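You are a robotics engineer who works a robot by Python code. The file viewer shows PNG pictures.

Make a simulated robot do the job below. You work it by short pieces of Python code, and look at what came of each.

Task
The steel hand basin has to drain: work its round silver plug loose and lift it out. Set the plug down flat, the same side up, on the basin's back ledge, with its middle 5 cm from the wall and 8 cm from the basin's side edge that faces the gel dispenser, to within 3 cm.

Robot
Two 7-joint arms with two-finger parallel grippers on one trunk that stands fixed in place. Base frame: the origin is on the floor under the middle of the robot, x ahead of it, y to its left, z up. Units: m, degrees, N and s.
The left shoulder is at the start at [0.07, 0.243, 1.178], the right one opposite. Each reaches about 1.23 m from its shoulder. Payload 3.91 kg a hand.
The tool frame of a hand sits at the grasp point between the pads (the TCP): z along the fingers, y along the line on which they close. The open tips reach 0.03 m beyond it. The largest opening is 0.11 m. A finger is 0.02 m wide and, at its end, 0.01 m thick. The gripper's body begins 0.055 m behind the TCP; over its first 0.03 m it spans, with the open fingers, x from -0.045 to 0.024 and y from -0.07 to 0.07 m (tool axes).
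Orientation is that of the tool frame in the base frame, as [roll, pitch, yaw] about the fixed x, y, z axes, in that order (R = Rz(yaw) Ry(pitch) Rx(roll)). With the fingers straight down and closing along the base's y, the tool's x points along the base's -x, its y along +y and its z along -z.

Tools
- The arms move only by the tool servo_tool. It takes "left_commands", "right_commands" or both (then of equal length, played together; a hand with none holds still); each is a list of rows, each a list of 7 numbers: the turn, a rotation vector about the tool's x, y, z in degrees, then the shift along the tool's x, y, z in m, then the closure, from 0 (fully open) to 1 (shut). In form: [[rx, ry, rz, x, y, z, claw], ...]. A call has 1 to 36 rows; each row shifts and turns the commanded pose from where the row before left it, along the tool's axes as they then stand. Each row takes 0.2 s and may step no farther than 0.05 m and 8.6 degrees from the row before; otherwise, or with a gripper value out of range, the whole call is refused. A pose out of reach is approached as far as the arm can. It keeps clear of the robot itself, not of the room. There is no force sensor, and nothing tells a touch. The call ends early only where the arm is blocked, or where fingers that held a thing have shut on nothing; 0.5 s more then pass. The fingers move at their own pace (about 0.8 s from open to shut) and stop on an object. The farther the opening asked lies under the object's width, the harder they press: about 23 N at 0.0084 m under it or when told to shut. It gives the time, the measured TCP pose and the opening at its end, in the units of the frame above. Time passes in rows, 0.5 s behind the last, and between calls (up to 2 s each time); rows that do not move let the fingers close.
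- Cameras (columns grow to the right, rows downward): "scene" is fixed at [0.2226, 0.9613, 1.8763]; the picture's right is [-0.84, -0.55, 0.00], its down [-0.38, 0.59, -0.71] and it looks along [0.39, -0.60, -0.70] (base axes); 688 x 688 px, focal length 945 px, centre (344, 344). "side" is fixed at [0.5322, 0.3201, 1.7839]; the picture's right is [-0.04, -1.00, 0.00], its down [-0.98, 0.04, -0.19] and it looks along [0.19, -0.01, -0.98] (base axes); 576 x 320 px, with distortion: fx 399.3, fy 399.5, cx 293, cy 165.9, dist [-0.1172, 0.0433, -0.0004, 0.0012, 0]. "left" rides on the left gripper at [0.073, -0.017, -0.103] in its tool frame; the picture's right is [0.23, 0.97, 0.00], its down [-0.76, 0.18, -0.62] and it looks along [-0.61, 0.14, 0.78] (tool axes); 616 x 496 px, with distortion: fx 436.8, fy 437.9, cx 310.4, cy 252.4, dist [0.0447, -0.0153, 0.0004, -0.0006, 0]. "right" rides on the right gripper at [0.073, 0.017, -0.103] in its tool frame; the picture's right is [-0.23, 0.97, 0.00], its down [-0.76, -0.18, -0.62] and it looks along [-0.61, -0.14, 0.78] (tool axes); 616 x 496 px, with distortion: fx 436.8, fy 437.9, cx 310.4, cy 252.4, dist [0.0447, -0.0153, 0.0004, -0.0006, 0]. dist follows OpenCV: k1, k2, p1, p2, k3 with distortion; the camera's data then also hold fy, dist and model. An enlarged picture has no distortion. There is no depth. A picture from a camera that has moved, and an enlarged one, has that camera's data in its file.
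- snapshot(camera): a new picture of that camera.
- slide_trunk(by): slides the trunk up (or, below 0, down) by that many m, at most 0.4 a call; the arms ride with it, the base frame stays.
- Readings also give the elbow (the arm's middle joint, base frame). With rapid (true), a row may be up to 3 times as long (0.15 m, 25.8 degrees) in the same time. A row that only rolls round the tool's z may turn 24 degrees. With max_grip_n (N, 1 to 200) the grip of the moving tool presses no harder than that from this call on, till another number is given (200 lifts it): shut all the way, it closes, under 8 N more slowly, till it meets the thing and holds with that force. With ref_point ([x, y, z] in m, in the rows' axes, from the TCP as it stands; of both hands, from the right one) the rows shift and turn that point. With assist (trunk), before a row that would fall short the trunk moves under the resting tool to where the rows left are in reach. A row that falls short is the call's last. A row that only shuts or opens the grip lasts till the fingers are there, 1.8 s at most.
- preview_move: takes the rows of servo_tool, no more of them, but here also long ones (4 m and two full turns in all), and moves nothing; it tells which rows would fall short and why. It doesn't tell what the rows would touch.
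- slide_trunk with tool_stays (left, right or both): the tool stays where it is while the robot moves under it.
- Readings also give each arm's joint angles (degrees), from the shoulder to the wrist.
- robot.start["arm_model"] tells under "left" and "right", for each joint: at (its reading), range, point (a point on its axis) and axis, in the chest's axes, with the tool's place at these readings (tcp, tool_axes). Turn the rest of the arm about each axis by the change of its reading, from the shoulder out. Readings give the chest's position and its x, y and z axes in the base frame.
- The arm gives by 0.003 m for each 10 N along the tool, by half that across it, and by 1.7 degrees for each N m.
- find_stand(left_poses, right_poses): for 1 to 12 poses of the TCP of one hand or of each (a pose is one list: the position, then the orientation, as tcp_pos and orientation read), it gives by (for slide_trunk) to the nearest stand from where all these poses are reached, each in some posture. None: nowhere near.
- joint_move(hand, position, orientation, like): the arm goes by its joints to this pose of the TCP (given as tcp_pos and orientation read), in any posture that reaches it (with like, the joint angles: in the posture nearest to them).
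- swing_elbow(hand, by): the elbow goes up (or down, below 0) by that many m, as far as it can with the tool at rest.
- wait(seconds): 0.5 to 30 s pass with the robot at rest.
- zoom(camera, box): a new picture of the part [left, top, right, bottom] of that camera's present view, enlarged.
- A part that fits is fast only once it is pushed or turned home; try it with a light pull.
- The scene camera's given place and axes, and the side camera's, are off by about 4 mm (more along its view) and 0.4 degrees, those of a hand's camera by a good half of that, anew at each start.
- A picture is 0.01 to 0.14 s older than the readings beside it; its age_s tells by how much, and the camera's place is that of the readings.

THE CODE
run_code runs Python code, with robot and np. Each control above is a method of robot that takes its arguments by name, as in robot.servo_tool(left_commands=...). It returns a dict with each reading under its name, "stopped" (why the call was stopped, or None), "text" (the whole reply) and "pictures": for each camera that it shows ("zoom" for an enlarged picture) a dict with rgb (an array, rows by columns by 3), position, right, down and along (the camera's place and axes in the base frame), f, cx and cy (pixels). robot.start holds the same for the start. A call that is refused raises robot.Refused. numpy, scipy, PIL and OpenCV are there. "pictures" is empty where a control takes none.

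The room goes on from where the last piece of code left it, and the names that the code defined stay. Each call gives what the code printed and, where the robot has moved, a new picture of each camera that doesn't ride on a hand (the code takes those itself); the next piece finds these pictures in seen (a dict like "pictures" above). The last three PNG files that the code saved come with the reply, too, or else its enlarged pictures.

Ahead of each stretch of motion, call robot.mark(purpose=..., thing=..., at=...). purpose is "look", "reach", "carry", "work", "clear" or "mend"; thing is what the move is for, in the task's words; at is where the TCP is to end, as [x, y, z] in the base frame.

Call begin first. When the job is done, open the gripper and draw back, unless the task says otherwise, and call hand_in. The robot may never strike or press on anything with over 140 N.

Request:
begin()

```text
The code runs in /workdir/runs/start0.
time_s: 0.0
left_tcp_pos: [0.5522, 0.6552, 1.1243]
left_orientation: [-179.9, 0.1, -179.9]
left_opening: 0.1099
left_joint angles: [1.2, 81.5, 22.2, 112.7, 90.5, -114.4, 21.2]
left_elbow: [0.1044, 0.7787, 1.1142]
right_tcp_pos: [0.7121, 0.0867, 1.1322]
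right_orientation: [-179.9, 0.1, -180.0]
right_opening: 0.1099
right_joint angles: [81.5, 16.0, -62.9, 100.2, 85.3, -115.4, 81.0]
right_elbow: [0.5956, -0.3621, 1.1164]
trunk travel left (down, up): [-0.623, 0.317]
chest position: [0.009, 0.0059, 1.1764]
chest axes: [[1.0, 0.0, -0.0081], [0.0, 1.0, -0.0046], [0.0081, 0.0046, 1.0]]
at 0 s; pictures: scene, side
```

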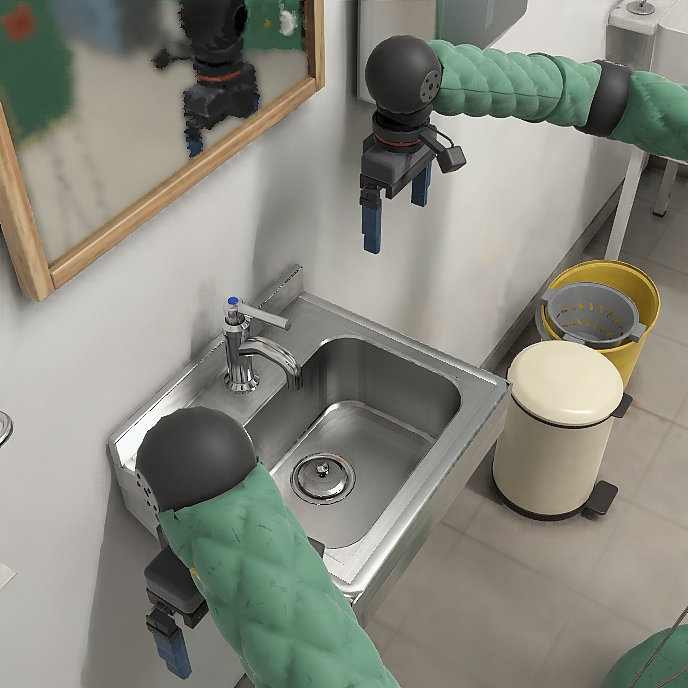

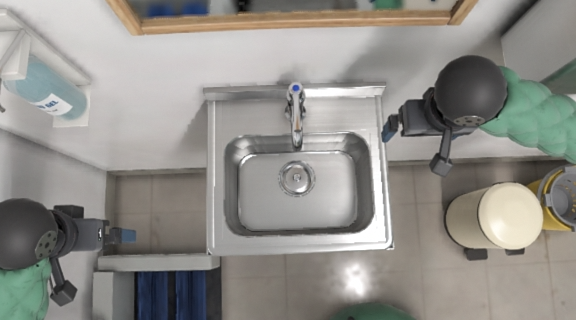

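```python
import json
from PIL import Image
print(robot.start.keys())
for k,p in robot.start['pictures'].items():
    print(k,{a:b for a,b in p.items() if a!='rgb'})
print(robot.start['arm_model'])
Z={}
def zoom(cam,box,name):
    r=robot.zoom(camera=cam,box=box)
    p=r['pictures']['zoom']; Z[name]=p
    Image.fromarray(p['rgb']).save(name+'.png')
    print(name,p['rgb'].shape,{a:b for a,b in p.items() if a!='rgb'})
    return p
zoom('scene',[265,420,380,535],'sc_plug')
zoom('side',[190,65,410,265],'sd_basin')
zoom('side',[265,145,330,210],'sd_plug')
```

```text
dict_keys(['stopped', 'text', 'time_s', 'left_tcp_pos', 'left_orientation', 'left_opening', 'left_joint angles', 'left_elbow', 'right_tcp_pos', 'right_orientation', 'right_opening', 'right_joint angles', 'right_elbow', 'trunk travel left (down, up)', 'chest position', 'chest axes', 'pictures', 'arm_model'])
scene {'position': array([0.2226, 0.9613, 1.8763]), 'right': array([-0.8372, -0.5469,  0.    ]), 'down': array([-0.3844,  0.5884, -0.7113]), 'along': array([ 0.389 , -0.5955, -0.7029]), 'f': 945.1, 'cx': 344.0, 'cy': 344.0, 'age_s': 0.074}
right {'position': array([0.6398, 0.1042, 1.2348]), 'right': array([ 0.2269,  0.974 , -0.0015]), 'down': array([ 0.7622, -0.1765,  0.6229]), 'along': array([ 0.6063, -0.1425, -0.7823]), 'f': 436.8, 'cx': 310.4, 'cy': 252.4, 'fy': 437.9, 'dist': array([ 0.0447, -0.0153,  0.0004, -0.0006,  0.    ]), 'model': 'radial', 'age_s': 0.104}
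left {'position': array([0.4805, 0.6372, 1.2276]), 'right': array([-0.2289,  0.9734, -0.0013]), 'down': array([0.761 , 0.1797, 0.6234]), 'along': array([ 0.6071,  0.1417, -0.7819]), 'f': 436.8, 'cx': 310.4, 'cy': 252.4, 'fy': 437.9, 'dist': array([ 0.0447, -0.0153,  0.0004, -0.0006,  0.    ]), 'model': 'radial', 'age_s': 0.085}
side {'position': array([0.5322, 0.3201, 1.7839]), 'right': array([-0.0379, -0.9993,  0.    ]), 'down': array([-0.9815,  0.0373, -0.1878]), 'along': array([ 0.1876, -0.0071, -0.9822]), 'f': 399.3, 'cx': 293.0, 'cy': 165.9, 'fy': 399.5, 'dist': array([-0.1172,  0.0433, -0.0004,  0.0012,  0.    ]), 'model': 'radial', 'age_s': 0.1}
{'left': {'at': [1.16, 81.5, 22.17, 112.65, 90.47, -114.42, 21.17], 'range': [[-66.0, 170.0], [-23.0, 147.0], [-147.0, 147.0], [2.0, 144.0], [-164.0, 164.0], [-115.0, 115.0], [-172.0, 172.0]], 'point': [[0.0604, 0.1505, 0.0019], [0.0604, 0.2371, 0.0023], [0.0611, 0.3977, -0.0209], [0.0966, 0.7743, -0.0603], [0.2445, 0.7561, 0.0082], [0.5307, 0.6436, 0.1521], [0.5315, 0.6441, 0.0971]], 'axis': [[0.0, -1.0, -0.0046], [0.9996, -0.0001, 0.0283], [-0.0041, -0.9897, 0.1432], [0.4031, -0.1327, -0.9055], [-0.8429, 0.3313, -0.4239], [-0.3596, -0.933, -0.0142], [-0.0158, -0.0091, 0.9998]], 'slides': [False, False, False, False, False, False, False], 'tcp': [0.5337, 0.6453, -0.0379], 'tool_axes': [[-0.9999, -0.0014, -0.0159], [-0.0016, 1.0, 0.0091], [0.0158, 0.0091, -0.9998]]}, 'right': {'at': [81.48, 16.03, -62.91, 100.15, 85.28, -115.39, 80.97], 'range': [[-66.0, 170.0], [-23.0, 147.0], [-147.0, 147.0], [2.0, 144.0], [-164.0, 164.0], [-115.0, 115.0], [-172.0, 172.0]], 'point': [[0.0604, -0.1613, 0.0005], [0.0604, -0.2479, 0.0001], [0.2148, -0.2926, -0.022], [0.5865, -0.3652, -0.0578], [0.6448, -0.2277, 0.0099], [0.6905, 0.0741, 0.1585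], [0.6913, 0.0745, 0.1035]], 'axis': [[0.0, -1.0, -0.0046], [-0.1401, 0.0045, -0.9901], [0.9517, -0.2754, -0.136], [0.0003, -0.4418, 0.8971], [0.1346, 0.889, 0.4378], [0.9876, -0.1566, 0.0142], [0.0156, 0.0077, -0.9998]], 'slides': [False, False, False, False, False, False, False], 'tcp': [0.6934, 0.0756, -0.0315], 'tool_axes': [[-0.9999, -0.0004, -0.0156], [-0.0006, 1.0, 0.0077], [0.0156, 0.0077, -0.9998]]}}
sc_plug (688, 688, 3) {'position': array([0.2226, 0.9613, 1.8763]), 'right': array([-0.8372, -0.5469,  0.    ]), 'down': array([-0.3844,  0.5884, -0.7113]), 'along': array([ 0.389 , -0.5955, -0.7029]), 'f': 5654.4, 'cx': 472.6, 'cy': -454.7, 'age_s': 0.074}
sd_basin (320, 576, 3) {'position': array([0.5322, 0.3201, 1.7839]), 'right': array([-0.0379, -0.9993,  0.    ]), 'down': array([-0.9815,  0.0373, -0.1878]), 'along': array([ 0.1876, -0.0071, -0.9822]), 'f': 629.0, 'cx': 276.7, 'cy': 161.3, 'age_s': 0.1}
sd_plug (320, 576, 3) {'position': array([0.5322, 0.3201, 1.7839]), 'right': array([-0.0379, -0.9993,  0.    ]), 'down': array([-0.9815,  0.0373, -0.1878]), 'along': array([ 0.1876, -0.0071, -0.9822]), 'f': 1963.7, 'cx': 265.7, 'cy': 102.8, 'age_s': 0.1}
at 0 s; pictures: sc_plug.png, sd_basin.png, sd_plug.png
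```

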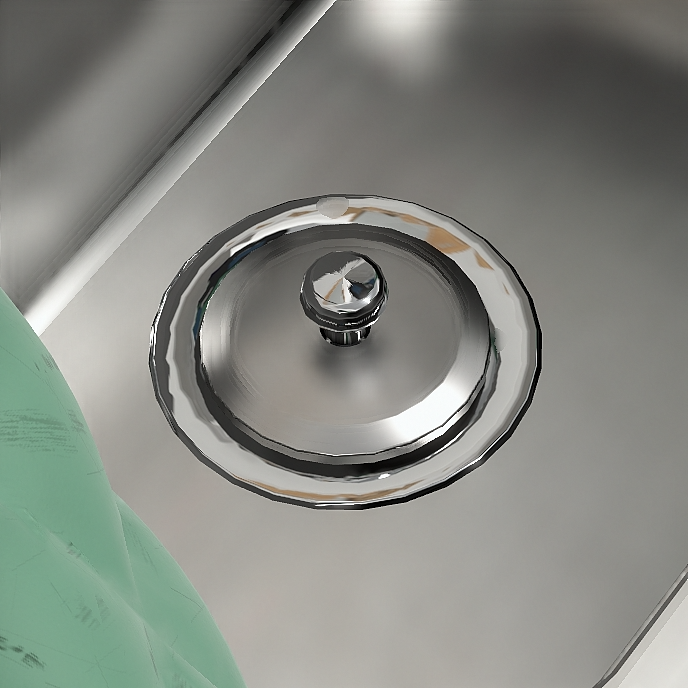

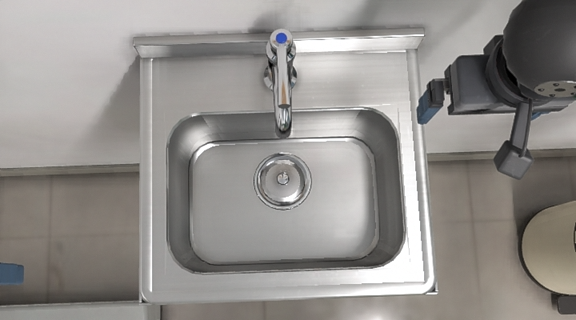

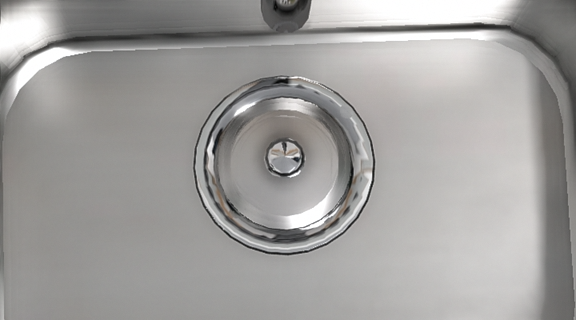

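```python
for k in ('left','right'):
    Image.fromarray(robot.start['pictures'][k]['rgb']).save(k+'0.png')
zoom('scene',[90,240,520,670],'sc_basin')
```

```text
sc_basin (688, 688, 3) {'position': array([0.2226, 0.9613, 1.8763]), 'right': array([-0.8372, -0.5469,  0.    ]), 'down': array([-0.3844,  0.5884, -0.7113]), 'along': array([ 0.389 , -0.5955, -0.7029]), 'f': 1512.2, 'cx': 406.4, 'cy': 166.4, 'age_s': 0.074}
at 0 s; pictures: left0.png, right0.png, sc_basin.png
```

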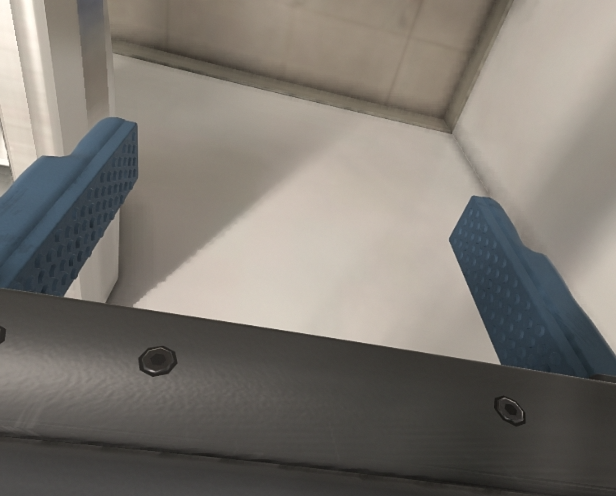

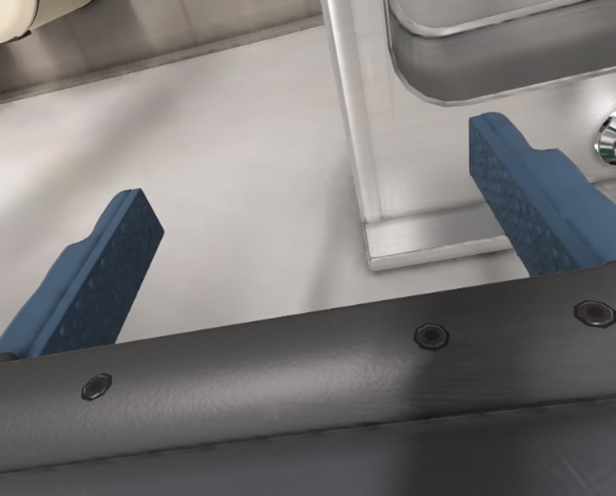

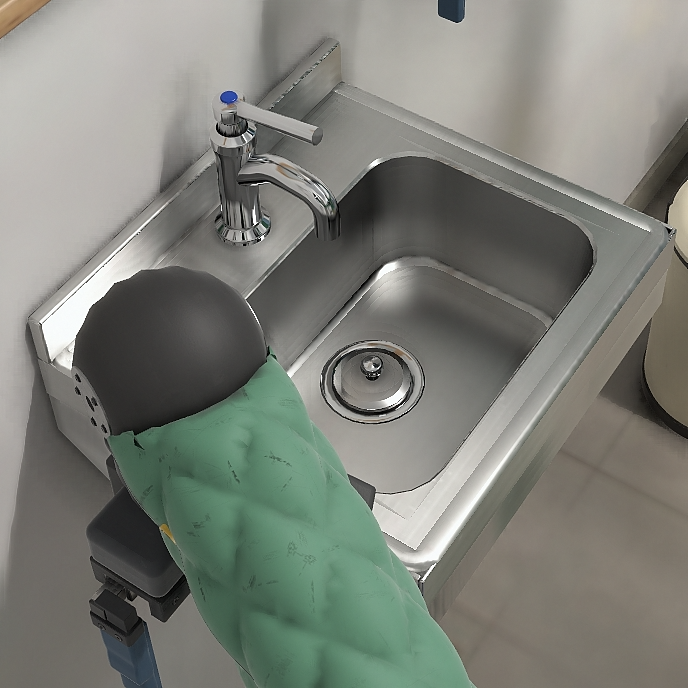

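```python
zoom('scene',[195,250,345,400],'sc_tap')
zoom('side',[195,70,400,160],'sd_ledge')
zoom('scene',[90,380,230,520],'sc_corner')
```

```text
sc_tap (688, 688, 3) {'position': array([0.2226, 0.9613, 1.8763]), 'right': array([-0.8372, -0.5469,  0.    ]), 'down': array([-0.3844,  0.5884, -0.7113]), 'along': array([ 0.389 , -0.5955, -0.7029]), 'f': 4335.0, 'cx': 683.4, 'cy': 431.1, 'age_s': 0.074}
sd_ledge (320, 576, 3) {'position': array([0.5322, 0.3201, 1.7839]), 'right': array([-0.0379, -0.9993,  0.    ]), 'down': array([-0.9815,  0.0373, -0.1878]), 'along': array([ 0.1876, -0.0071, -0.9822]), 'f': 1106.3, 'cx': 275.5, 'cy': 302.7, 'age_s': 0.1}
sc_corner (688, 688, 3) {'position': array([0.2226, 0.9613, 1.8763]), 'right': array([-0.8372, -0.5469,  0.    ]), 'down': array([-0.3844,  0.5884, -0.7113]), 'along': array([ 0.389 , -0.5955, -0.7029]), 'f': 4644.6, 'cx': 1248.2, 'cy': -176.9, 'age_s': 0.074}
at 0 s; pictures: sc_tap.png, sd_ledge.png, sc_corner.png
```

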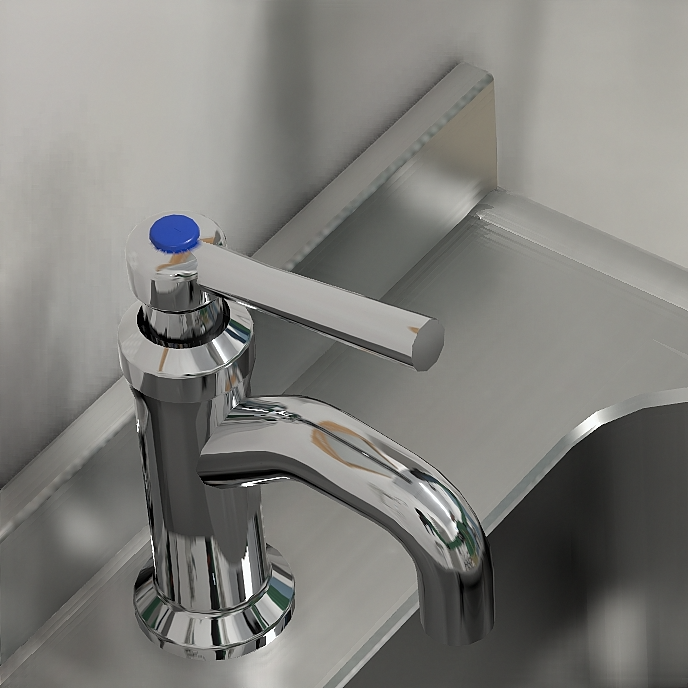

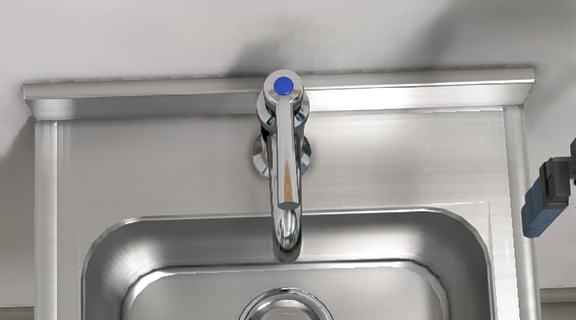

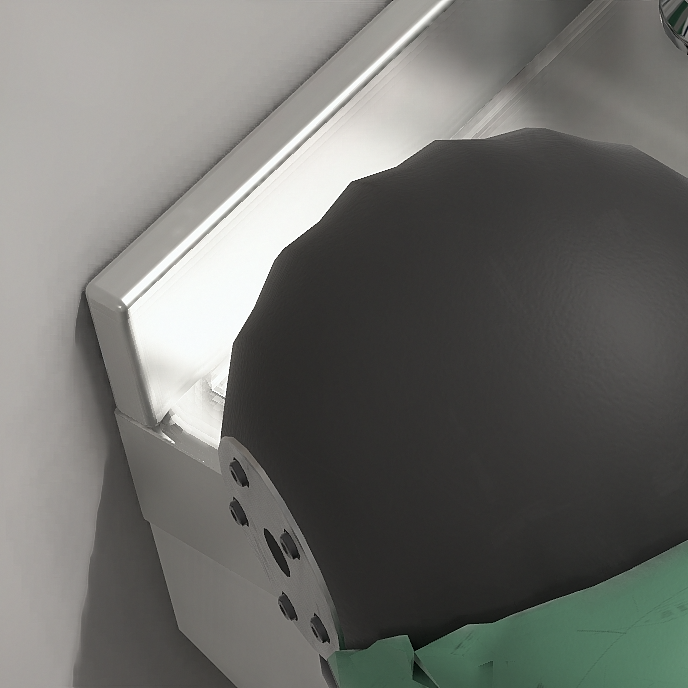

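```python
import cv2
from scipy.spatial.transform import Rotation as Rot
def ray(p,u,v):
    if 'dist' in p and p['dist'] is not None:
        K=np.array([[p['f'],0,p['cx']],[0,p.get('fy',p['f']),p['cy']],[0,0,1.]])
        x,y=cv2.undistortPoints(np.array([[[u,v]]],float),K,np.array(p['dist']))[0,0]
    else:
        x,y=(u-p['cx'])/p['f'],(v-p['cy'])/p['f']
    d=np.array(p['along'])+x*np.array(p['right'])+y*np.array(p['down'])
    return np.array(p['position']),d/np.linalg.norm(d)
def tri(*obs):
    A=np.zeros((3,3));b=np.zeros(3);rs=[]
    for p,u,v in obs:
        if isinstance(p,str):p=Z[p]
        o,d=ray(p,u,v);M=np.eye(3)-np.outer(d,d);A+=M;b+=M@o;rs.append((o,M))
    X=np.linalg.solve(A,b)
    return X.round(4),[round(float(np.linalg.norm(M@(X-o))),4) for o,M in rs]
def onz(p,u,v,z):
    if isinstance(p,str):p=Z[p]
    o,d=ray(p,u,v);return (o+d*(z-o[2])/d[2]).round(4)
def proj(p,X):
    if isinstance(p,str):p=Z[p]
    d=np.atleast_2d(np.array(X,float))-p['position'];q=np.stack([d@p['right'],d@p['down'],d@p['along']],1)
    K=np.array([[p['f'],0,p['cx']],[0,p.get('fy',p['f']),p['cy']],[0,0,1.]])
    return cv2.projectPoints(q,np.zeros(3),np.zeros(3),K,np.array(p.get('dist',np.zeros(5))))[0][:,0]
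Z['r0']=robot.start['pictures']['right'];Z['l0']=robot.start['pictures']['left']
print('knob top',tri(('sc_plug',344,280),('sd_plug',285,157)))
print('flange centre',tri(('sc_plug',345,352),('sd_plug',283.5,165)))
print('blue',tri(('sc_tap',175,231),('sd_ledge',283.5,86)))
print('lever end',tri(('sc_tap',428,344),('sd_ledge',289,206)))
print('spout end',tri(('sc_tap',457,625),('sd_ledge',287,249)))
print('tap base',tri(('sc_tap',214,598),('sd_ledge',282,155)))
print('back R top',tri(('sc_tap',463,61),('sd_ledge',532,65)), tri(('sc_tap',463,61),('sd_ledge',532,65),('r0',372,271)))
print('back R top front',tri(('sc_tap',493,77),('sd_ledge',535,80)))
print('back R bottom',tri(('sc_tap',498,190),('sd_ledge',523,105),('r0',364,223)))
print('back L top',tri(('sc_corner',85,289),('sd_ledge',23,83)))
print('back L top front',tri(('sc_corner',124,308),('sd_ledge',23,98)))
print('back L bottom',tri(('sc_corner',155,430),('sd_ledge',36,121)))
print('front R',tri(('sc_basin',674,230),('sd_basin',438,293)))
print('front L',tri(('sc_basin',421,582),('sd_basin',141,303)))
```

```text
knob top (array([0.685 , 0.3054, 0.8472]), [0.001, 0.001])
flange centre (array([0.6852, 0.3058, 0.8206]), [0.0008, 0.0008])
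blue (array([0.8133, 0.305 , 1.0892]), [0.0022, 0.0022])
lever end (array([0.7299, 0.3046, 1.0904]), [0.0018, 0.0018])
spout end (array([0.7261, 0.3046, 0.9842]), [0.001, 0.001])
tap base (array([0.8137, 0.3052, 0.944 ]), [0.0022, 0.0022])
back R top (array([0.859 , 0.1137, 0.9955]), [0.0006, 0.0006]) (array([0.8659, 0.1041, 0.9816]), [0.0034, 0.0057, 0.0043])
back R top front (array([0.8485, 0.1116, 0.9921]), [0.0009, 0.0009])
back R bottom (array([0.853 , 0.1034, 0.9335]), [0.0031, 0.0046, 0.0033])
back L top (array([0.8647, 0.5014, 0.9856]), [0.002, 0.002])
back L top front (array([0.8521, 0.5011, 0.9864]), [0.0018, 0.0018])
back L bottom (array([0.8516, 0.5015, 0.9386]), [0.0022, 0.0022])
front R (array([0.5094, 0.1092, 0.9409]), [0.0, 0.0])
front L (array([0.5114, 0.5003, 0.9332]), [0.0002, 0.0002])
at 0 s; pictures: none, as the robot has not moved
```

```python
zoom('scene',[300,25,540,265],'sc_rh')
zoom('side',[370,45,530,185],'sd_rh')
zoom('side',[0,190,160,315],'sd_lh')
```

```text
sc_rh (688, 688, 3) {'position': array([0.2226, 0.9613, 1.8763]), 'right': array([-0.8372, -0.5469,  0.    ]), 'down': array([-0.3844,  0.5884, -0.7113]), 'along': array([ 0.389 , -0.5955, -0.7029]), 'f': 2709.4, 'cx': 126.1, 'cy': 914.5, 'age_s': 0.074}
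sd_rh (320, 576, 3) {'position': array([0.5322, 0.3201, 1.7839]), 'right': array([-0.0379, -0.9993,  0.    ]), 'down': array([-0.9815,  0.0373, -0.1878]), 'along': array([ 0.1876, -0.0071, -0.9822]), 'f': 873.3, 'cx': -67.7, 'cy': 276.5, 'age_s': 0.1}
sd_lh (320, 576, 3) {'position': array([0.5322, 0.3201, 1.7839]), 'right': array([-0.0379, -0.9993,  0.    ]), 'down': array([-0.9815,  0.0373, -0.1878]), 'along': array([ 0.1876, -0.0071, -0.9822]), 'f': 943.6, 'cx': 760.3, 'cy': -57.9, 'age_s': 0.1}
at 0 s; pictures: sc_rh.png, sd_rh.png, sd_lh.png
```

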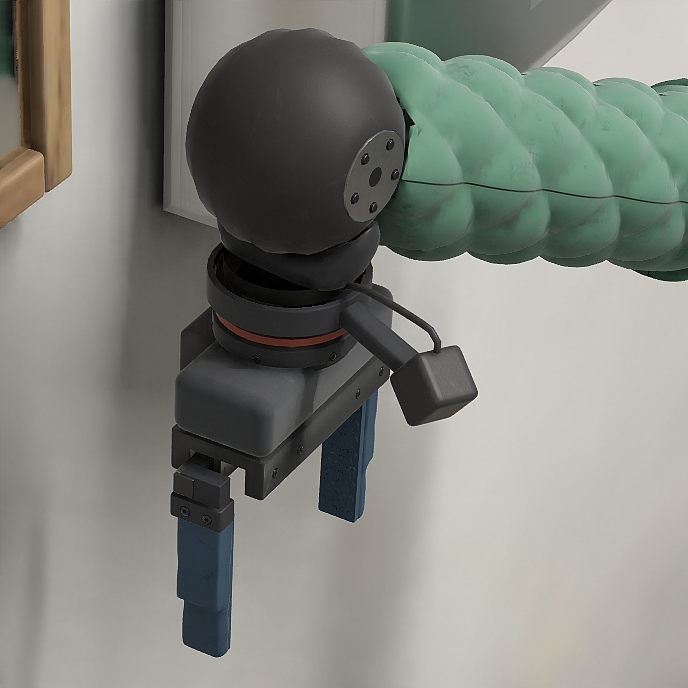

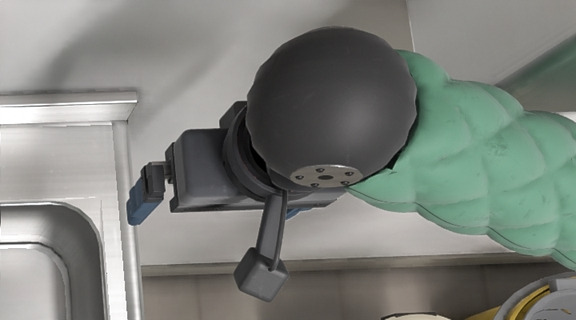

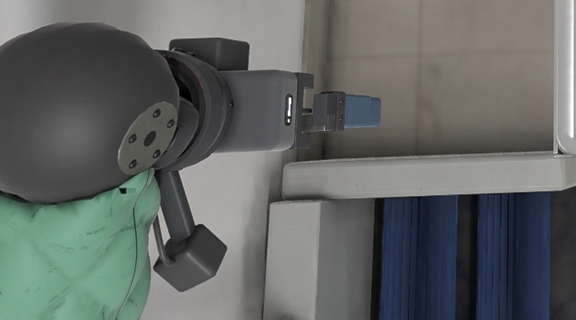

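```python
print('cam cube',tri(('sc_rh',434,385),('sd_rh',261,274)))
print('ball',tri(('sc_rh',297,140),('sd_rh',331,109)))
print('tip',tri(('sc_rh',206,648),('sd_rh',134,213)))
for nm,uv in dict(back=(285,109),front=(285,271),left=(166,190),right=(404,190),backL=(200,112),edgeL=(140,100),edgeL2=(140,280)).items():
    print(nm,onz('sd_basin',*uv,0.936))
for nm,uv in dict(back=(345,192),front=(520,370),right=(500,184)).items():
    print('sc',nm,onz('sc_basin',*uv,0.936))
# mirror frame
Z['scene0']=robot.start['pictures']['scene'];Z['side0']=robot.start['pictures']['side']
print('mirror L',tri(('scene0',40,302),('side0',133,36)))
print('mirror R',tri(('scene0',325,87),('side0',460,25)))
zoom('scene',[285,440,360,515],'sc_plug2')
zoom('side',[272,155,322,203],'sd_plug2')
zoom('side',[0,10,130,150],'sd_gel')
```

```text
cam cube (array([0.6266, 0.1151, 1.2588]), [0.0001, 0.0001])
ball (array([0.7033, 0.098 , 1.3362]), [0.0015, 0.0015])
tip (array([0.7064, 0.1539, 1.1133]), [0.001, 0.001])
back [0.7679 0.2996 0.936 ]
front [0.5455 0.3086 0.936 ]
left [0.6601 0.466  0.936 ]
right [0.6479 0.1424 0.936 ]
backL [0.7681 0.4181 0.936 ]
edgeL [0.7886 0.5017 0.936 ]
edgeL2 [0.541 0.501 0.936]
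sc back [0.7704 0.2204 0.936 ]
sc front [0.5456 0.3051 0.936 ]
sc right [0.6625 0.1382 0.936 ]
mirror L (array([0.8429, 0.5489, 1.2547]), [0.0038, 0.0038])
mirror R (array([0.837 , 0.0618, 1.2607]), [0.002, 0.002])
sc_plug2 (688, 688, 3) {'position': array([0.2226, 0.9613, 1.8763]), 'right': array([-0.8372, -0.5469,  0.    ]), 'down': array([-0.3844,  0.5884, -0.7113]), 'along': array([ 0.389 , -0.5955, -0.7029]), 'f': 8670.0, 'cx': 541.2, 'cy': -880.6, 'age_s': 0.074}
sd_plug2 (320, 576, 3) {'position': array([0.5322, 0.3201, 1.7839]), 'right': array([-0.0379, -0.9993,  0.    ]), 'down': array([-0.9815,  0.0373, -0.1878]), 'along': array([ 0.1876, -0.0071, -0.9822]), 'f': 2662.2, 'cx': 261.1, 'cy': 72.6, 'age_s': 0.1}
sd_gel (320, 576, 3) {'position': array([0.5322, 0.3201, 1.7839]), 'right': array([-0.0379, -0.9993,  0.    ]), 'down': array([-0.9815,  0.0373, -0.1878]), 'along': array([ 0.1876, -0.0071, -0.9822]), 'f': 847.4, 'cx': 682.8, 'cy': 354.2, 'age_s': 0.1}
at 0 s; pictures: sc_plug2.png, sd_plug2.png, sd_gel.png
```

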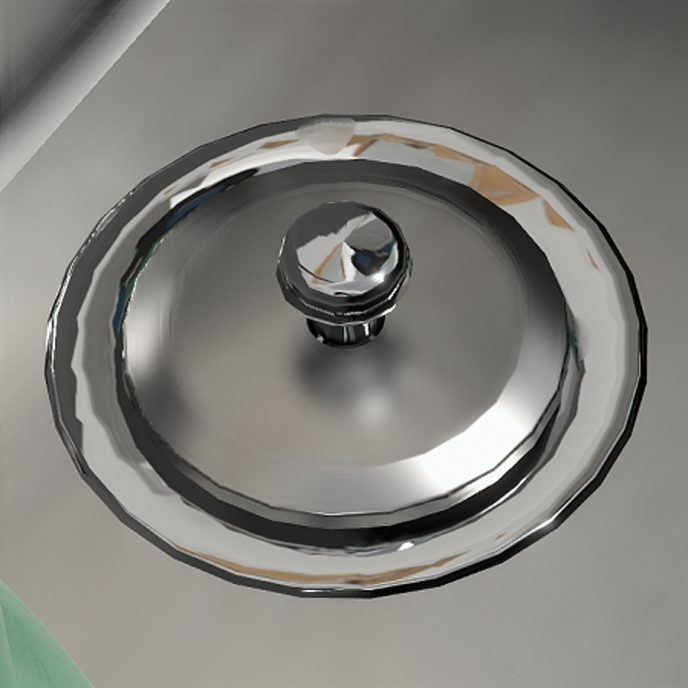

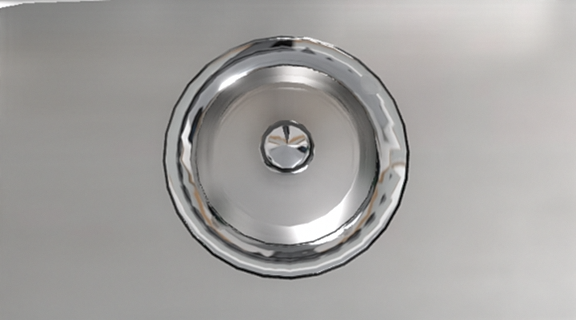

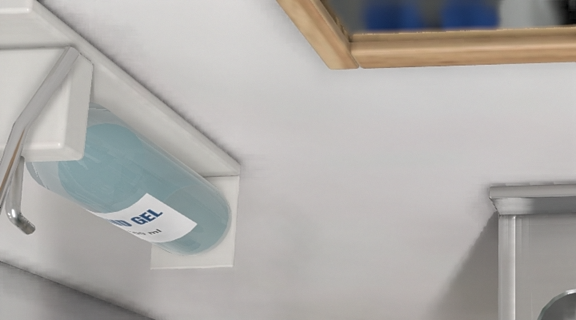

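```python
zoom('scene',[335,145,450,260],'sc_rt')
zoom('scene',[115,573,230,688],'sc_lt')
a=zoom('side',[360,105,430,150],'sd_rt')
b=zoom('side',[85,212,155,257],'sd_lt')
Image.fromarray(np.vstack([a['rgb'],b['rgb']])).save('sd_tips.png')
Image.fromarray(Z['sc_rt']['rgb']).save('a.png');Image.fromarray(Z['sc_lt']['rgb']).save('b.png')
S=robot.start
def pose(r,h='left'):
    return np.array(r[h+'_tcp_pos']),Rot.from_euler('xyz',r[h+'_orientation'],degrees=True).as_matrix()
for h,cams in (('right',('sc_rt','sd_rt')),('left',('sc_lt','sd_lt'))):
    P,R=pose(S,h)
    for c in cams:
        for sy in (1,-1):
            print(h,c,sy,[((x,y),proj(c,P+R@np.array([x,sy*y,0.03]))[0].round(0).tolist()) for x in (.01,-.01) for y in (.055,.065)])
```

```text
sc_rt (688, 688, 3) {'position': array([0.2226, 0.9613, 1.8763]), 'right': array([-0.8372, -0.5469,  0.    ]), 'down': array([-0.3844,  0.5884, -0.7113]), 'along': array([ 0.389 , -0.5955, -0.7029]), 'f': 5654.4, 'cx': 53.8, 'cy': 1190.5, 'age_s': 0.074}
sc_lt (688, 688, 3) {'position': array([0.2226, 0.9613, 1.8763]), 'right': array([-0.8372, -0.5469,  0.    ]), 'down': array([-0.3844,  0.5884, -0.7113]), 'along': array([ 0.389 , -0.5955, -0.7029]), 'f': 5654.4, 'cx': 1370.0, 'cy': -1370.0, 'age_s': 0.074}
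sd_rt (320, 576, 3) {'position': array([0.5322, 0.3201, 1.7839]), 'right': array([-0.0379, -0.9993,  0.    ]), 'down': array([-0.9815,  0.0373, -0.1878]), 'along': array([ 0.1876, -0.0071, -0.9822]), 'f': 2786.7, 'cx': -431.6, 'cy': 430.9, 'age_s': 0.1}
sd_lt (320, 576, 3) {'position': array([0.5322, 0.3201, 1.7839]), 'right': array([-0.0379, -0.9993,  0.    ]), 'down': array([-0.9815,  0.0373, -0.1878]), 'along': array([ 0.1876, -0.0071, -0.9822]), 'f': 2672.1, 'cx': 1480.9, 'cy': -313.5, 'age_s': 0.1}
right sc_rt 1 [((0.01, 0.055), [271.0, 653.0]), ((0.01, 0.065), [246.0, 678.0]), ((-0.01, 0.055), [192.0, 621.0]), ((-0.01, 0.065), [168.0, 645.0])]
right sc_rt -1 [((0.01, 0.055), [525.0, 394.0]), ((0.01, 0.065), [546.0, 372.0]), ((-0.01, 0.055), [449.0, 366.0]), ((-0.01, 0.065), [471.0, 344.0])]
right sd_rt 1 [((0.01, 0.055), [250.0, 251.0]), ((0.01, 0.065), [210.0, 252.0]), ((-0.01, 0.055), [243.0, 174.0]), ((-0.01, 0.065), [204.0, 176.0])]
right sd_rt -1 [((0.01, 0.055), [685.0, 235.0]), ((0.01, 0.065), [724.0, 233.0]), ((-0.01, 0.055), [676.0, 158.0]), ((-0.01, 0.065), [715.0, 157.0])]
left sc_lt 1 [((0.01, 0.055), [476.0, 591.0]), ((0.01, 0.065), [432.0, 646.0]), ((-0.01, 0.055), [371.0, 521.0]), ((-0.01, 0.065), [326.0, 575.0])]
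left sc_lt -1 [((0.01, 0.055), [924.0, 34.0]), ((0.01, 0.065), [961.0, -13.0]), ((-0.01, 0.055), [822.0, -27.0]), ((-0.01, 0.065), [860.0, -72.0])]
left sd_lt 1 [((0.01, 0.055), [-60.0, 217.0]), ((0.01, 0.065), [-100.0, 219.0]), ((-0.01, 0.055), [-55.0, 137.0]), ((-0.01, 0.065), [-94.0, 139.0])]
left sd_lt -1 [((0.01, 0.055), [375.0, 199.0]), ((0.01, 0.065), [415.0, 198.0]), ((-0.01, 0.055), [378.0, 120.0]), ((-0.01, 0.065), [417.0, 118.0])]
at 0 s; pictures: sd_tips.png, a.png, b.png
```

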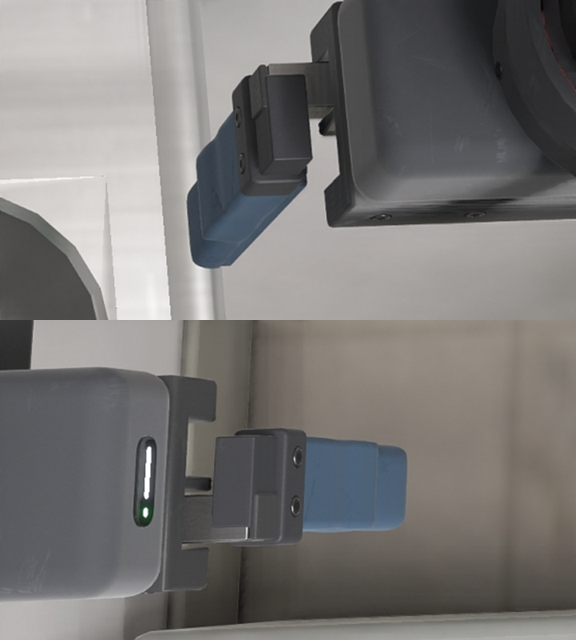

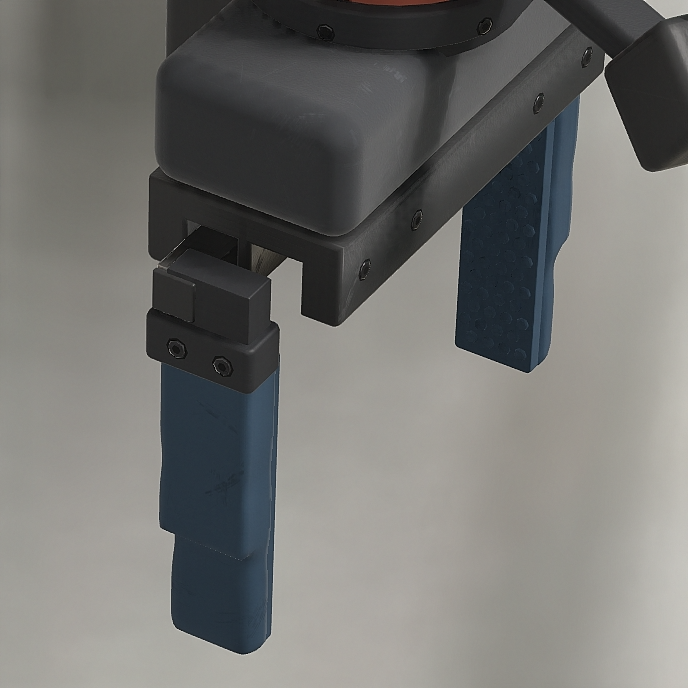

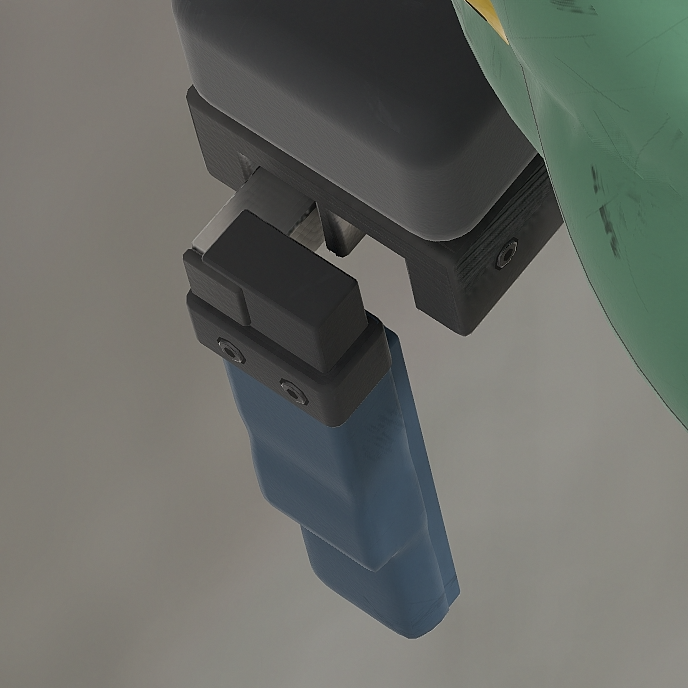

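```python
from scipy.optimize import least_squares
def camof(n): return {'sc':'scene','sd':'side','si':'side','r0':'right'}.get(n[:2],'left')
def adj(p,d):
    q=dict(p);M=np.stack([p['right'],p['down'],p['along']],1)
    U,_,Vt=np.linalg.svd(M);M=U@Vt
    q['position']=p['position']+M@d[:3];M=M@Rot.from_rotvec(d[3:]).as_matrix()
    q['right'],q['down'],q['along']=M.T;return q
PR,RR=pose(S,'right');PL,RL=pose(S,'left')
known=[('sc_rt',PR+RR@[0,-.055,.03],(491.5,359),3),('sc_rt',PR+RR@[.01,.055,.03],(274,632),3),
('sc_lt',PL+RL@[.01,.055,.03],(462,592),5),('sd_rt',PR+RR@[.01,.065,.03],(192,268),4),('sd_lt',PL+RL@[0,-.065,.03],(408,167),4),
('r0',PR+RR@[.01,-.055,.03],(141,188),2),('r0',PR+RR@[-.01,-.055,.03],(165,232),2),('r0',PR+RR@[.01,.055,.03],(469,117),2),('r0',PR+RR@[-.01,.055,.03],(470,173),2),
('l0',PL+RL@[.01,-.055,.03],(138,123),2),('l0',PL+RL@[-.01,-.055,.03],(138,178),2),('l0',PL+RL@[.01,.055,.03],(473,195),2),('l0',PL+RL@[-.01,.055,.03],(448,239),2)]
feats={'knob':[('sc_plug2',344,248,3),('sd_plug2',288,146,1.5)],
'flange':[('sc_plug2',346,356,3),('sd_plug2',286,157.5,1.5)],
'disc':[('sc_plug2',346,338,4),('sd_plug2',286.5,155,2)],
'blue':[('sc_tap',175,231,2),('sd_ledge',283.5,86,1)],
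'lever':[('sc_tap',428,344,3),('sd_ledge',289,206,2)],
'spout':[('sc_tap',457,622,4),('sd_ledge',287,249,3)],
'tapbase':[('sc_tap',214,601,4),('sd_ledge',282,155,2)],
'bRt':[('sc_tap',463,60,3),('sd_ledge',533,65,1.5),('r0',371,271,1.5)],
'bRb':[('sc_tap',498,190,3),('sd_ledge',523,105,1.5),('r0',364,223,1.5)],
'bLt':[('sc_corner',85,289,3),('sd_ledge',22,83,1.5)],
'bLtf':[('sc_corner',124,308,3),('sd_ledge',23,98,1.5)],
'bLb':[('sc_corner',155,430,3),('sd_ledge',36,121,1.5)],
'fR':[('sc_basin',674,230,2),('sd_basin',438,293,1.5)],
'fL':[('sc_basin',421,582,2),('sd_basin',141,303,1.5)]}
cams=['scene','side','right','left']
def bundle():
    names=list(feats)
    x0=np.r_[np.zeros(24),np.concatenate([tri(*[o[:3] for o in feats[n]])[0] for n in names])]
    sig=np.r_[[.004,.004,.006]+[.006]*3,[.004,.004,.006]+[.006]*3,[.0025]*3+[.004]*3,[.0025]*3+[.004]*3]
    def res(x):
        D=dict(zip(cams,x[:24].reshape(4,6)));r=[x[:24]/sig]
        for n,X,uv,s in known: r.append((proj(adj(Z[n],D[camof(n)]),X)[0]-uv)/s)
        for nm,X in zip(names,x[24:].reshape(-1,3)):
            for n,u,v,s in feats[nm]: r.append((proj(adj(Z[n],D[camof(n)]),X)[0]-(u,v))/s)
        return np.concatenate(r)
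    o=least_squares(res,x0,x_scale=0.01)
    C=np.sqrt(np.diag(np.linalg.inv(o.jac.T@o.jac)))
    print('res',o.fun.round(1))
    for nm,X,c in zip(names,o.x[24:].reshape(-1,3),C[24:].reshape(-1,3)):print(nm,X.round(4),c.round(4))
    return dict(zip(cams,o.x[:24].reshape(4,6))),dict(zip(names,o.x[24:].reshape(-1,3)))
D,F=bundle()
def A(n): return adj(Z[n],D[camof(n)])
print(D)
```

```text
res [ 0.5 -0.3  1.1 -0.6 -0.3 -0.2  0.3 -0.6 -0.5  0.2  0.5 -0.2  0.7  0.
  0.2 -0.   0.3 -0.2  0.8 -1.2  1.2  0.2  0.2 -0.  -0.1 -0.  -0.2  0.5
  0.5 -0.4  0.5 -0.3 -0.6  0.  -0.1 -0.4  0.5  0.7  0.1 -0.3 -0.4  0.2
  0.1 -0.6  0.6  0.6 -0.3 -0.7 -0.2  0.4  0.2  0.  -0.1 -0.2  0.1  0.
 -0.1 -0.1 -0.  -0.   0.   0.1  0.2  0.1 -0.1 -0.2  0.2  0.1 -0.1 -0.3
 -0.1 -0.   0.1  0.1  0.2  0.1 -0.1 -0.2 -0.6  0.2  1.1  0.7  0.5  0.3
  0.2 -0.3 -0.7 -0.3 -0.4 -0.3 -0.4 -0.2  0.3  0.6 -0.4 -0.2  0.3  0.6
 -0.  -0.   0.   0.1  0.4 -0.  -0.2 -0.4 -0.2 -0.   0.1  0.2]
knob [0.69   0.3002 0.833 ] [0.0011 0.001  0.0021]
flange [0.6899 0.3006 0.8068] [0.0012 0.0011 0.0023]
disc [0.69   0.3004 0.811 ] [0.0012 0.0011 0.0025]
blue [0.8196 0.3005 1.0786] [0.0011 0.001  0.0016]
lever [0.735  0.3002 1.0802] [0.0014 0.0014 0.0022]
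spout [0.7309 0.3    0.9741] [0.0021 0.0023 0.0037]
tapbase [0.8207 0.3003 0.9299] [0.002  0.0017 0.0034]
bRt [0.87   0.1016 0.9762] [0.0016 0.0012 0.0021]
bRb [0.8573 0.1016 0.9273] [0.0016 0.0013 0.0024]
bLt [0.8689 0.4998 0.978 ] [0.0016 0.001  0.0024]
bLtf [0.8567 0.4989 0.978 ] [0.0016 0.001  0.0023]
bLb [0.8566 0.4993 0.9294] [0.0017 0.0011 0.0026]
fR [0.5125 0.1009 0.9269] [0.0016 0.0029 0.0046]
fL [0.513  0.4979 0.926 ] [0.0015 0.0015 0.0035]
{'scene': array([ 0.00213977, -0.00111864,  0.00681894, -0.00377283, -0.00191409,
       -0.00097465]), 'side': array([ 0.00139232, -0.00220213, -0.00309951,  0.00141513,  0.00286474,
       -0.00137055]), 'right': array([ 1.76366476e-03,  8.41078910e-05,  6.05240690e-04, -9.00160780e-05,
        1.05208741e-03, -7.20536932e-04]), 'left': array([ 0.00192881, -0.00311469,  0.00289574,  0.00080855,  0.0007185 ,
       -0.00014407])}
at 0 s; pictures: none, as the robot has not moved
```

```python
from scipy.spatial.transform import Slerp
def Rt(tilt=12,yaw=0):
    t=np.radians(tilt);z=np.array([np.sin(t),0,-np.cos(t)]);y=np.array([0,1.,0])
    return Rot.from_euler('z',yaw,degrees=True).as_matrix()@np.stack([np.cross(y,z),y,z],1)
def eul(R):return Rot.from_matrix(R).as_euler('xyz',degrees=True)
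def mkrows(P,R,poses):
    rows=[]
    for p,r,c in poses:
        rows.append([*map(float,Rot.from_matrix(R.T@r).as_rotvec(degrees=True)),*map(float,R.T@(p-P)),float(c)]);P,R=p,r
    return rows
def bez(pts,n,ease=True):
    pts=np.array(pts,float);t=np.linspace(0,1,400)[:,None];q=[p[None]+0*t for p in pts]
    while len(q)>1:q=[a*(1-t)+b*t for a,b in zip(q,q[1:])]
    c=q[0];L=np.r_[0,np.cumsum(np.linalg.norm(np.diff(c,axis=0),axis=1))]
    s=np.arange(1,n+1)/n
    if ease:s=s*s*(3-2*s)
    return np.stack([np.interp(s*L[-1],L,c[:,i]) for i in range(3)],1),s
RG=Rt(12)
K=np.array([0.690,0.3003,0.829])
G=K-0.021*RG[:,2]
PRE=G-0.065*RG[:,2]
pts,s=bez([PL,[0.60,0.45,1.11],G-0.24*RG[:,2],PRE],16)
sl=Slerp([0,1],Rot.from_matrix([PL@np.zeros((3,3))+RL,RG]))
c_pre=1-0.044/0.11
poses=[(p,sl(min(1,x*1.5)).as_matrix(),c_pre*min(1,x*1.5)) for p,x in zip(pts,s)]
rows1=mkrows(PL,RL,poses)
print(pts.round(3),np.linalg.norm(np.array(rows1)[:,3:6],axis=1).max())
print(robot.preview_move(left_commands=rows1)['text'])
T=np.array([0.809,0.42,0.975])
more=[(G,RG,c_pre),(G,Rt(12,15),c_pre),(G,Rt(12,-15),c_pre),(G+[0,0,.03],RG,c_pre),(np.array([.68,.40,1.03]),RG,c_pre),(T+[0,0,.04],RG,c_pre),(T,RG,c_pre)]
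r=robot.preview_move(left_commands=mkrows(PL,RL,poses+more));print(r)
print(robot.find_stand(left_poses=[[*p,*eul(R)] for p,R,c in more])['text'])
```

```text
[[0.553 0.65  1.124]
 [0.557 0.635 1.123]
 [0.562 0.612 1.121]
 [0.569 0.582 1.118]
 [0.578 0.547 1.114]
 [0.587 0.508 1.108]
 [0.598 0.467 1.1  ]
 [0.609 0.425 1.088]
 [0.621 0.386 1.07 ]
 [0.633 0.352 1.046]
 [0.645 0.327 1.016]
 [0.655 0.312 0.985]
 [0.662 0.304 0.956]
 [0.668 0.301 0.933]
 [0.671 0.3   0.918]
 [0.672 0.3   0.913]] 0.04480721855777636
every row is in reach
{'stopped': None, 'text': 'every row is in reach', 'every row is in reach': '', 'pictures': {}}
by: 0.0
at 0 s; pictures: scene, side
```

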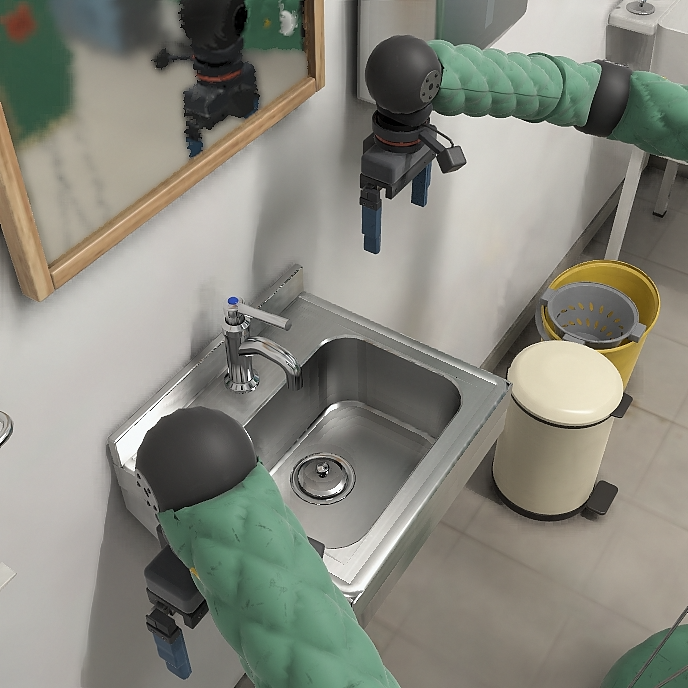

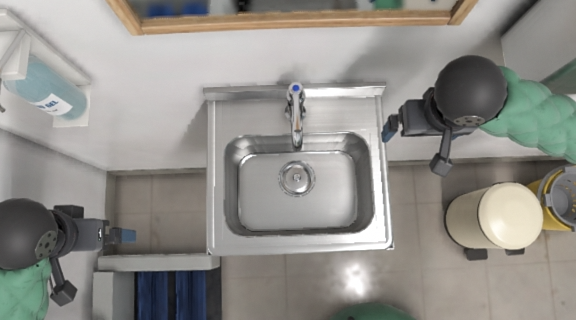

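```python
zoom('side',[60,200,276,320],'sd_rack')
zoom('scene',[0,388,300,688],'sc_ll')
```

```text
sd_rack (320, 576, 3) {'position': array([0.5322, 0.3201, 1.7839]), 'right': array([-0.0379, -0.9993,  0.    ]), 'down': array([-0.9815,  0.0373, -0.1878]), 'along': array([ 0.1876, -0.0071, -0.9822]), 'f': 994.2, 'cx': 615.6, 'cy': -85.1, 'age_s': 0.1}
sc_ll (688, 688, 3) {'position': array([0.2226, 0.9613, 1.8763]), 'right': array([-0.8372, -0.5469,  0.    ]), 'down': array([-0.3844,  0.5884, -0.7113]), 'along': array([ 0.389 , -0.5955, -0.7029]), 'f': 2167.5, 'cx': 788.9, 'cy': -100.9, 'age_s': 0.074}
at 0 s; pictures: sd_rack.png, sc_ll.png
```

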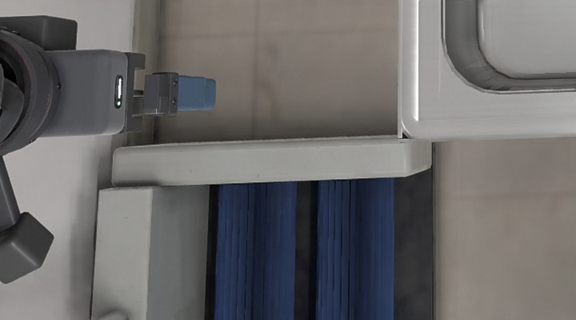

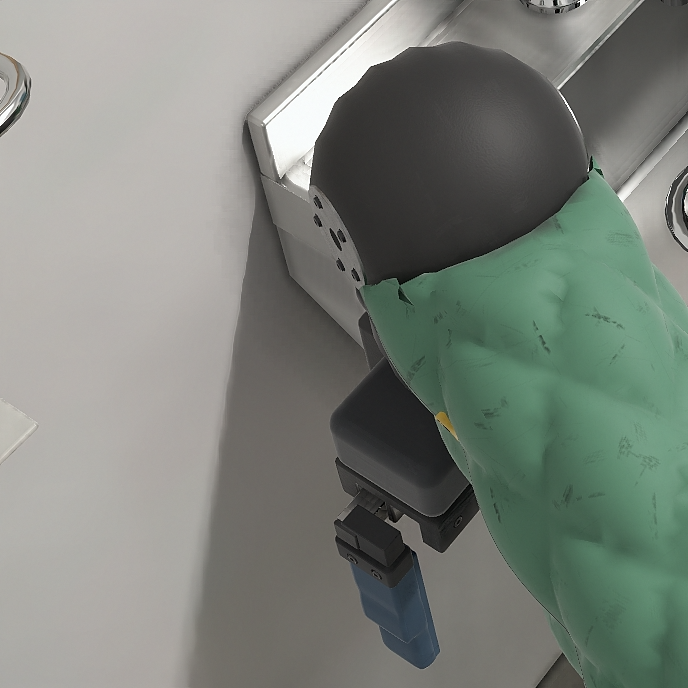

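```python
robot.mark(purpose='reach',thing='round silver plug',at=G.round(4).tolist())
r=robot.servo_tool(left_commands=rows1);print(r['text']);print(PRE,eul(RG))
last=r
p=robot.snapshot(camera='left')['pictures']['left'];Z['l1']=p;Image.fromarray(p['rgb']).save('l1.png')
uv=proj(A('l1'),F['knob'])[0];print(uv)
zoom('left',[int(uv[0]-120),int(uv[1]-100),int(uv[0]+120),int(uv[1]+93)],'l1z')
print(proj(A('l1z'),[F['knob'],F['flange']]))
```

```text
time_s: 4.4
left_tcp_pos: [0.6686, 0.3022, 0.9136]
left_orientation: [179.9, 11.8, -179.7]
left_opening: 0.044
left_joint angles: [-48.9, 133.4, 28.8, 123.8, 85.2, -47.1, 68.6]
left_elbow: [0.3788, 0.6247, 1.4065]
right_tcp_pos: [0.7118, 0.0869, 1.1323]
right_orientation: [-179.9, 0.0, -180.0]
right_opening: 0.1099
right_joint angles: [81.6, 15.8, -63.0, 100.3, 85.3, -115.5, 81.3]
right_elbow: [0.5949, -0.3593, 1.1186]
left joints allow a turn about the tool's z of: [240.0, -100.0]
trunk travel left (down, up): [-0.623, 0.317]
chest position: [0.0114, 0.0029, 1.1772]
chest axes: [[1.0, -0.0001, -0.0098], [0.0, 1.0, -0.0027], [0.0099, 0.0027, 0.9999]]
[0.67211959 0.3003     0.91312069] [180.  12. 180.]
[303.19251674 132.10926664]
l1z (500, 616, 3) {'position': array([0.5776, 0.2834, 1.0003]), 'right': array([-0.2258,  0.9731, -0.0474]), 'down': array([0.6172, 0.1805, 0.7658]), 'along': array([ 0.7538,  0.1436, -0.6413]), 'f': 1125.3, 'cx': 326.6, 'cy': 565.7, 'age_s': 0.074}
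[[308.13948945 257.49618196]
 [318.4146364  174.25037445]]
at 4 s; pictures: scene, side, l1.png, l1z.png
```

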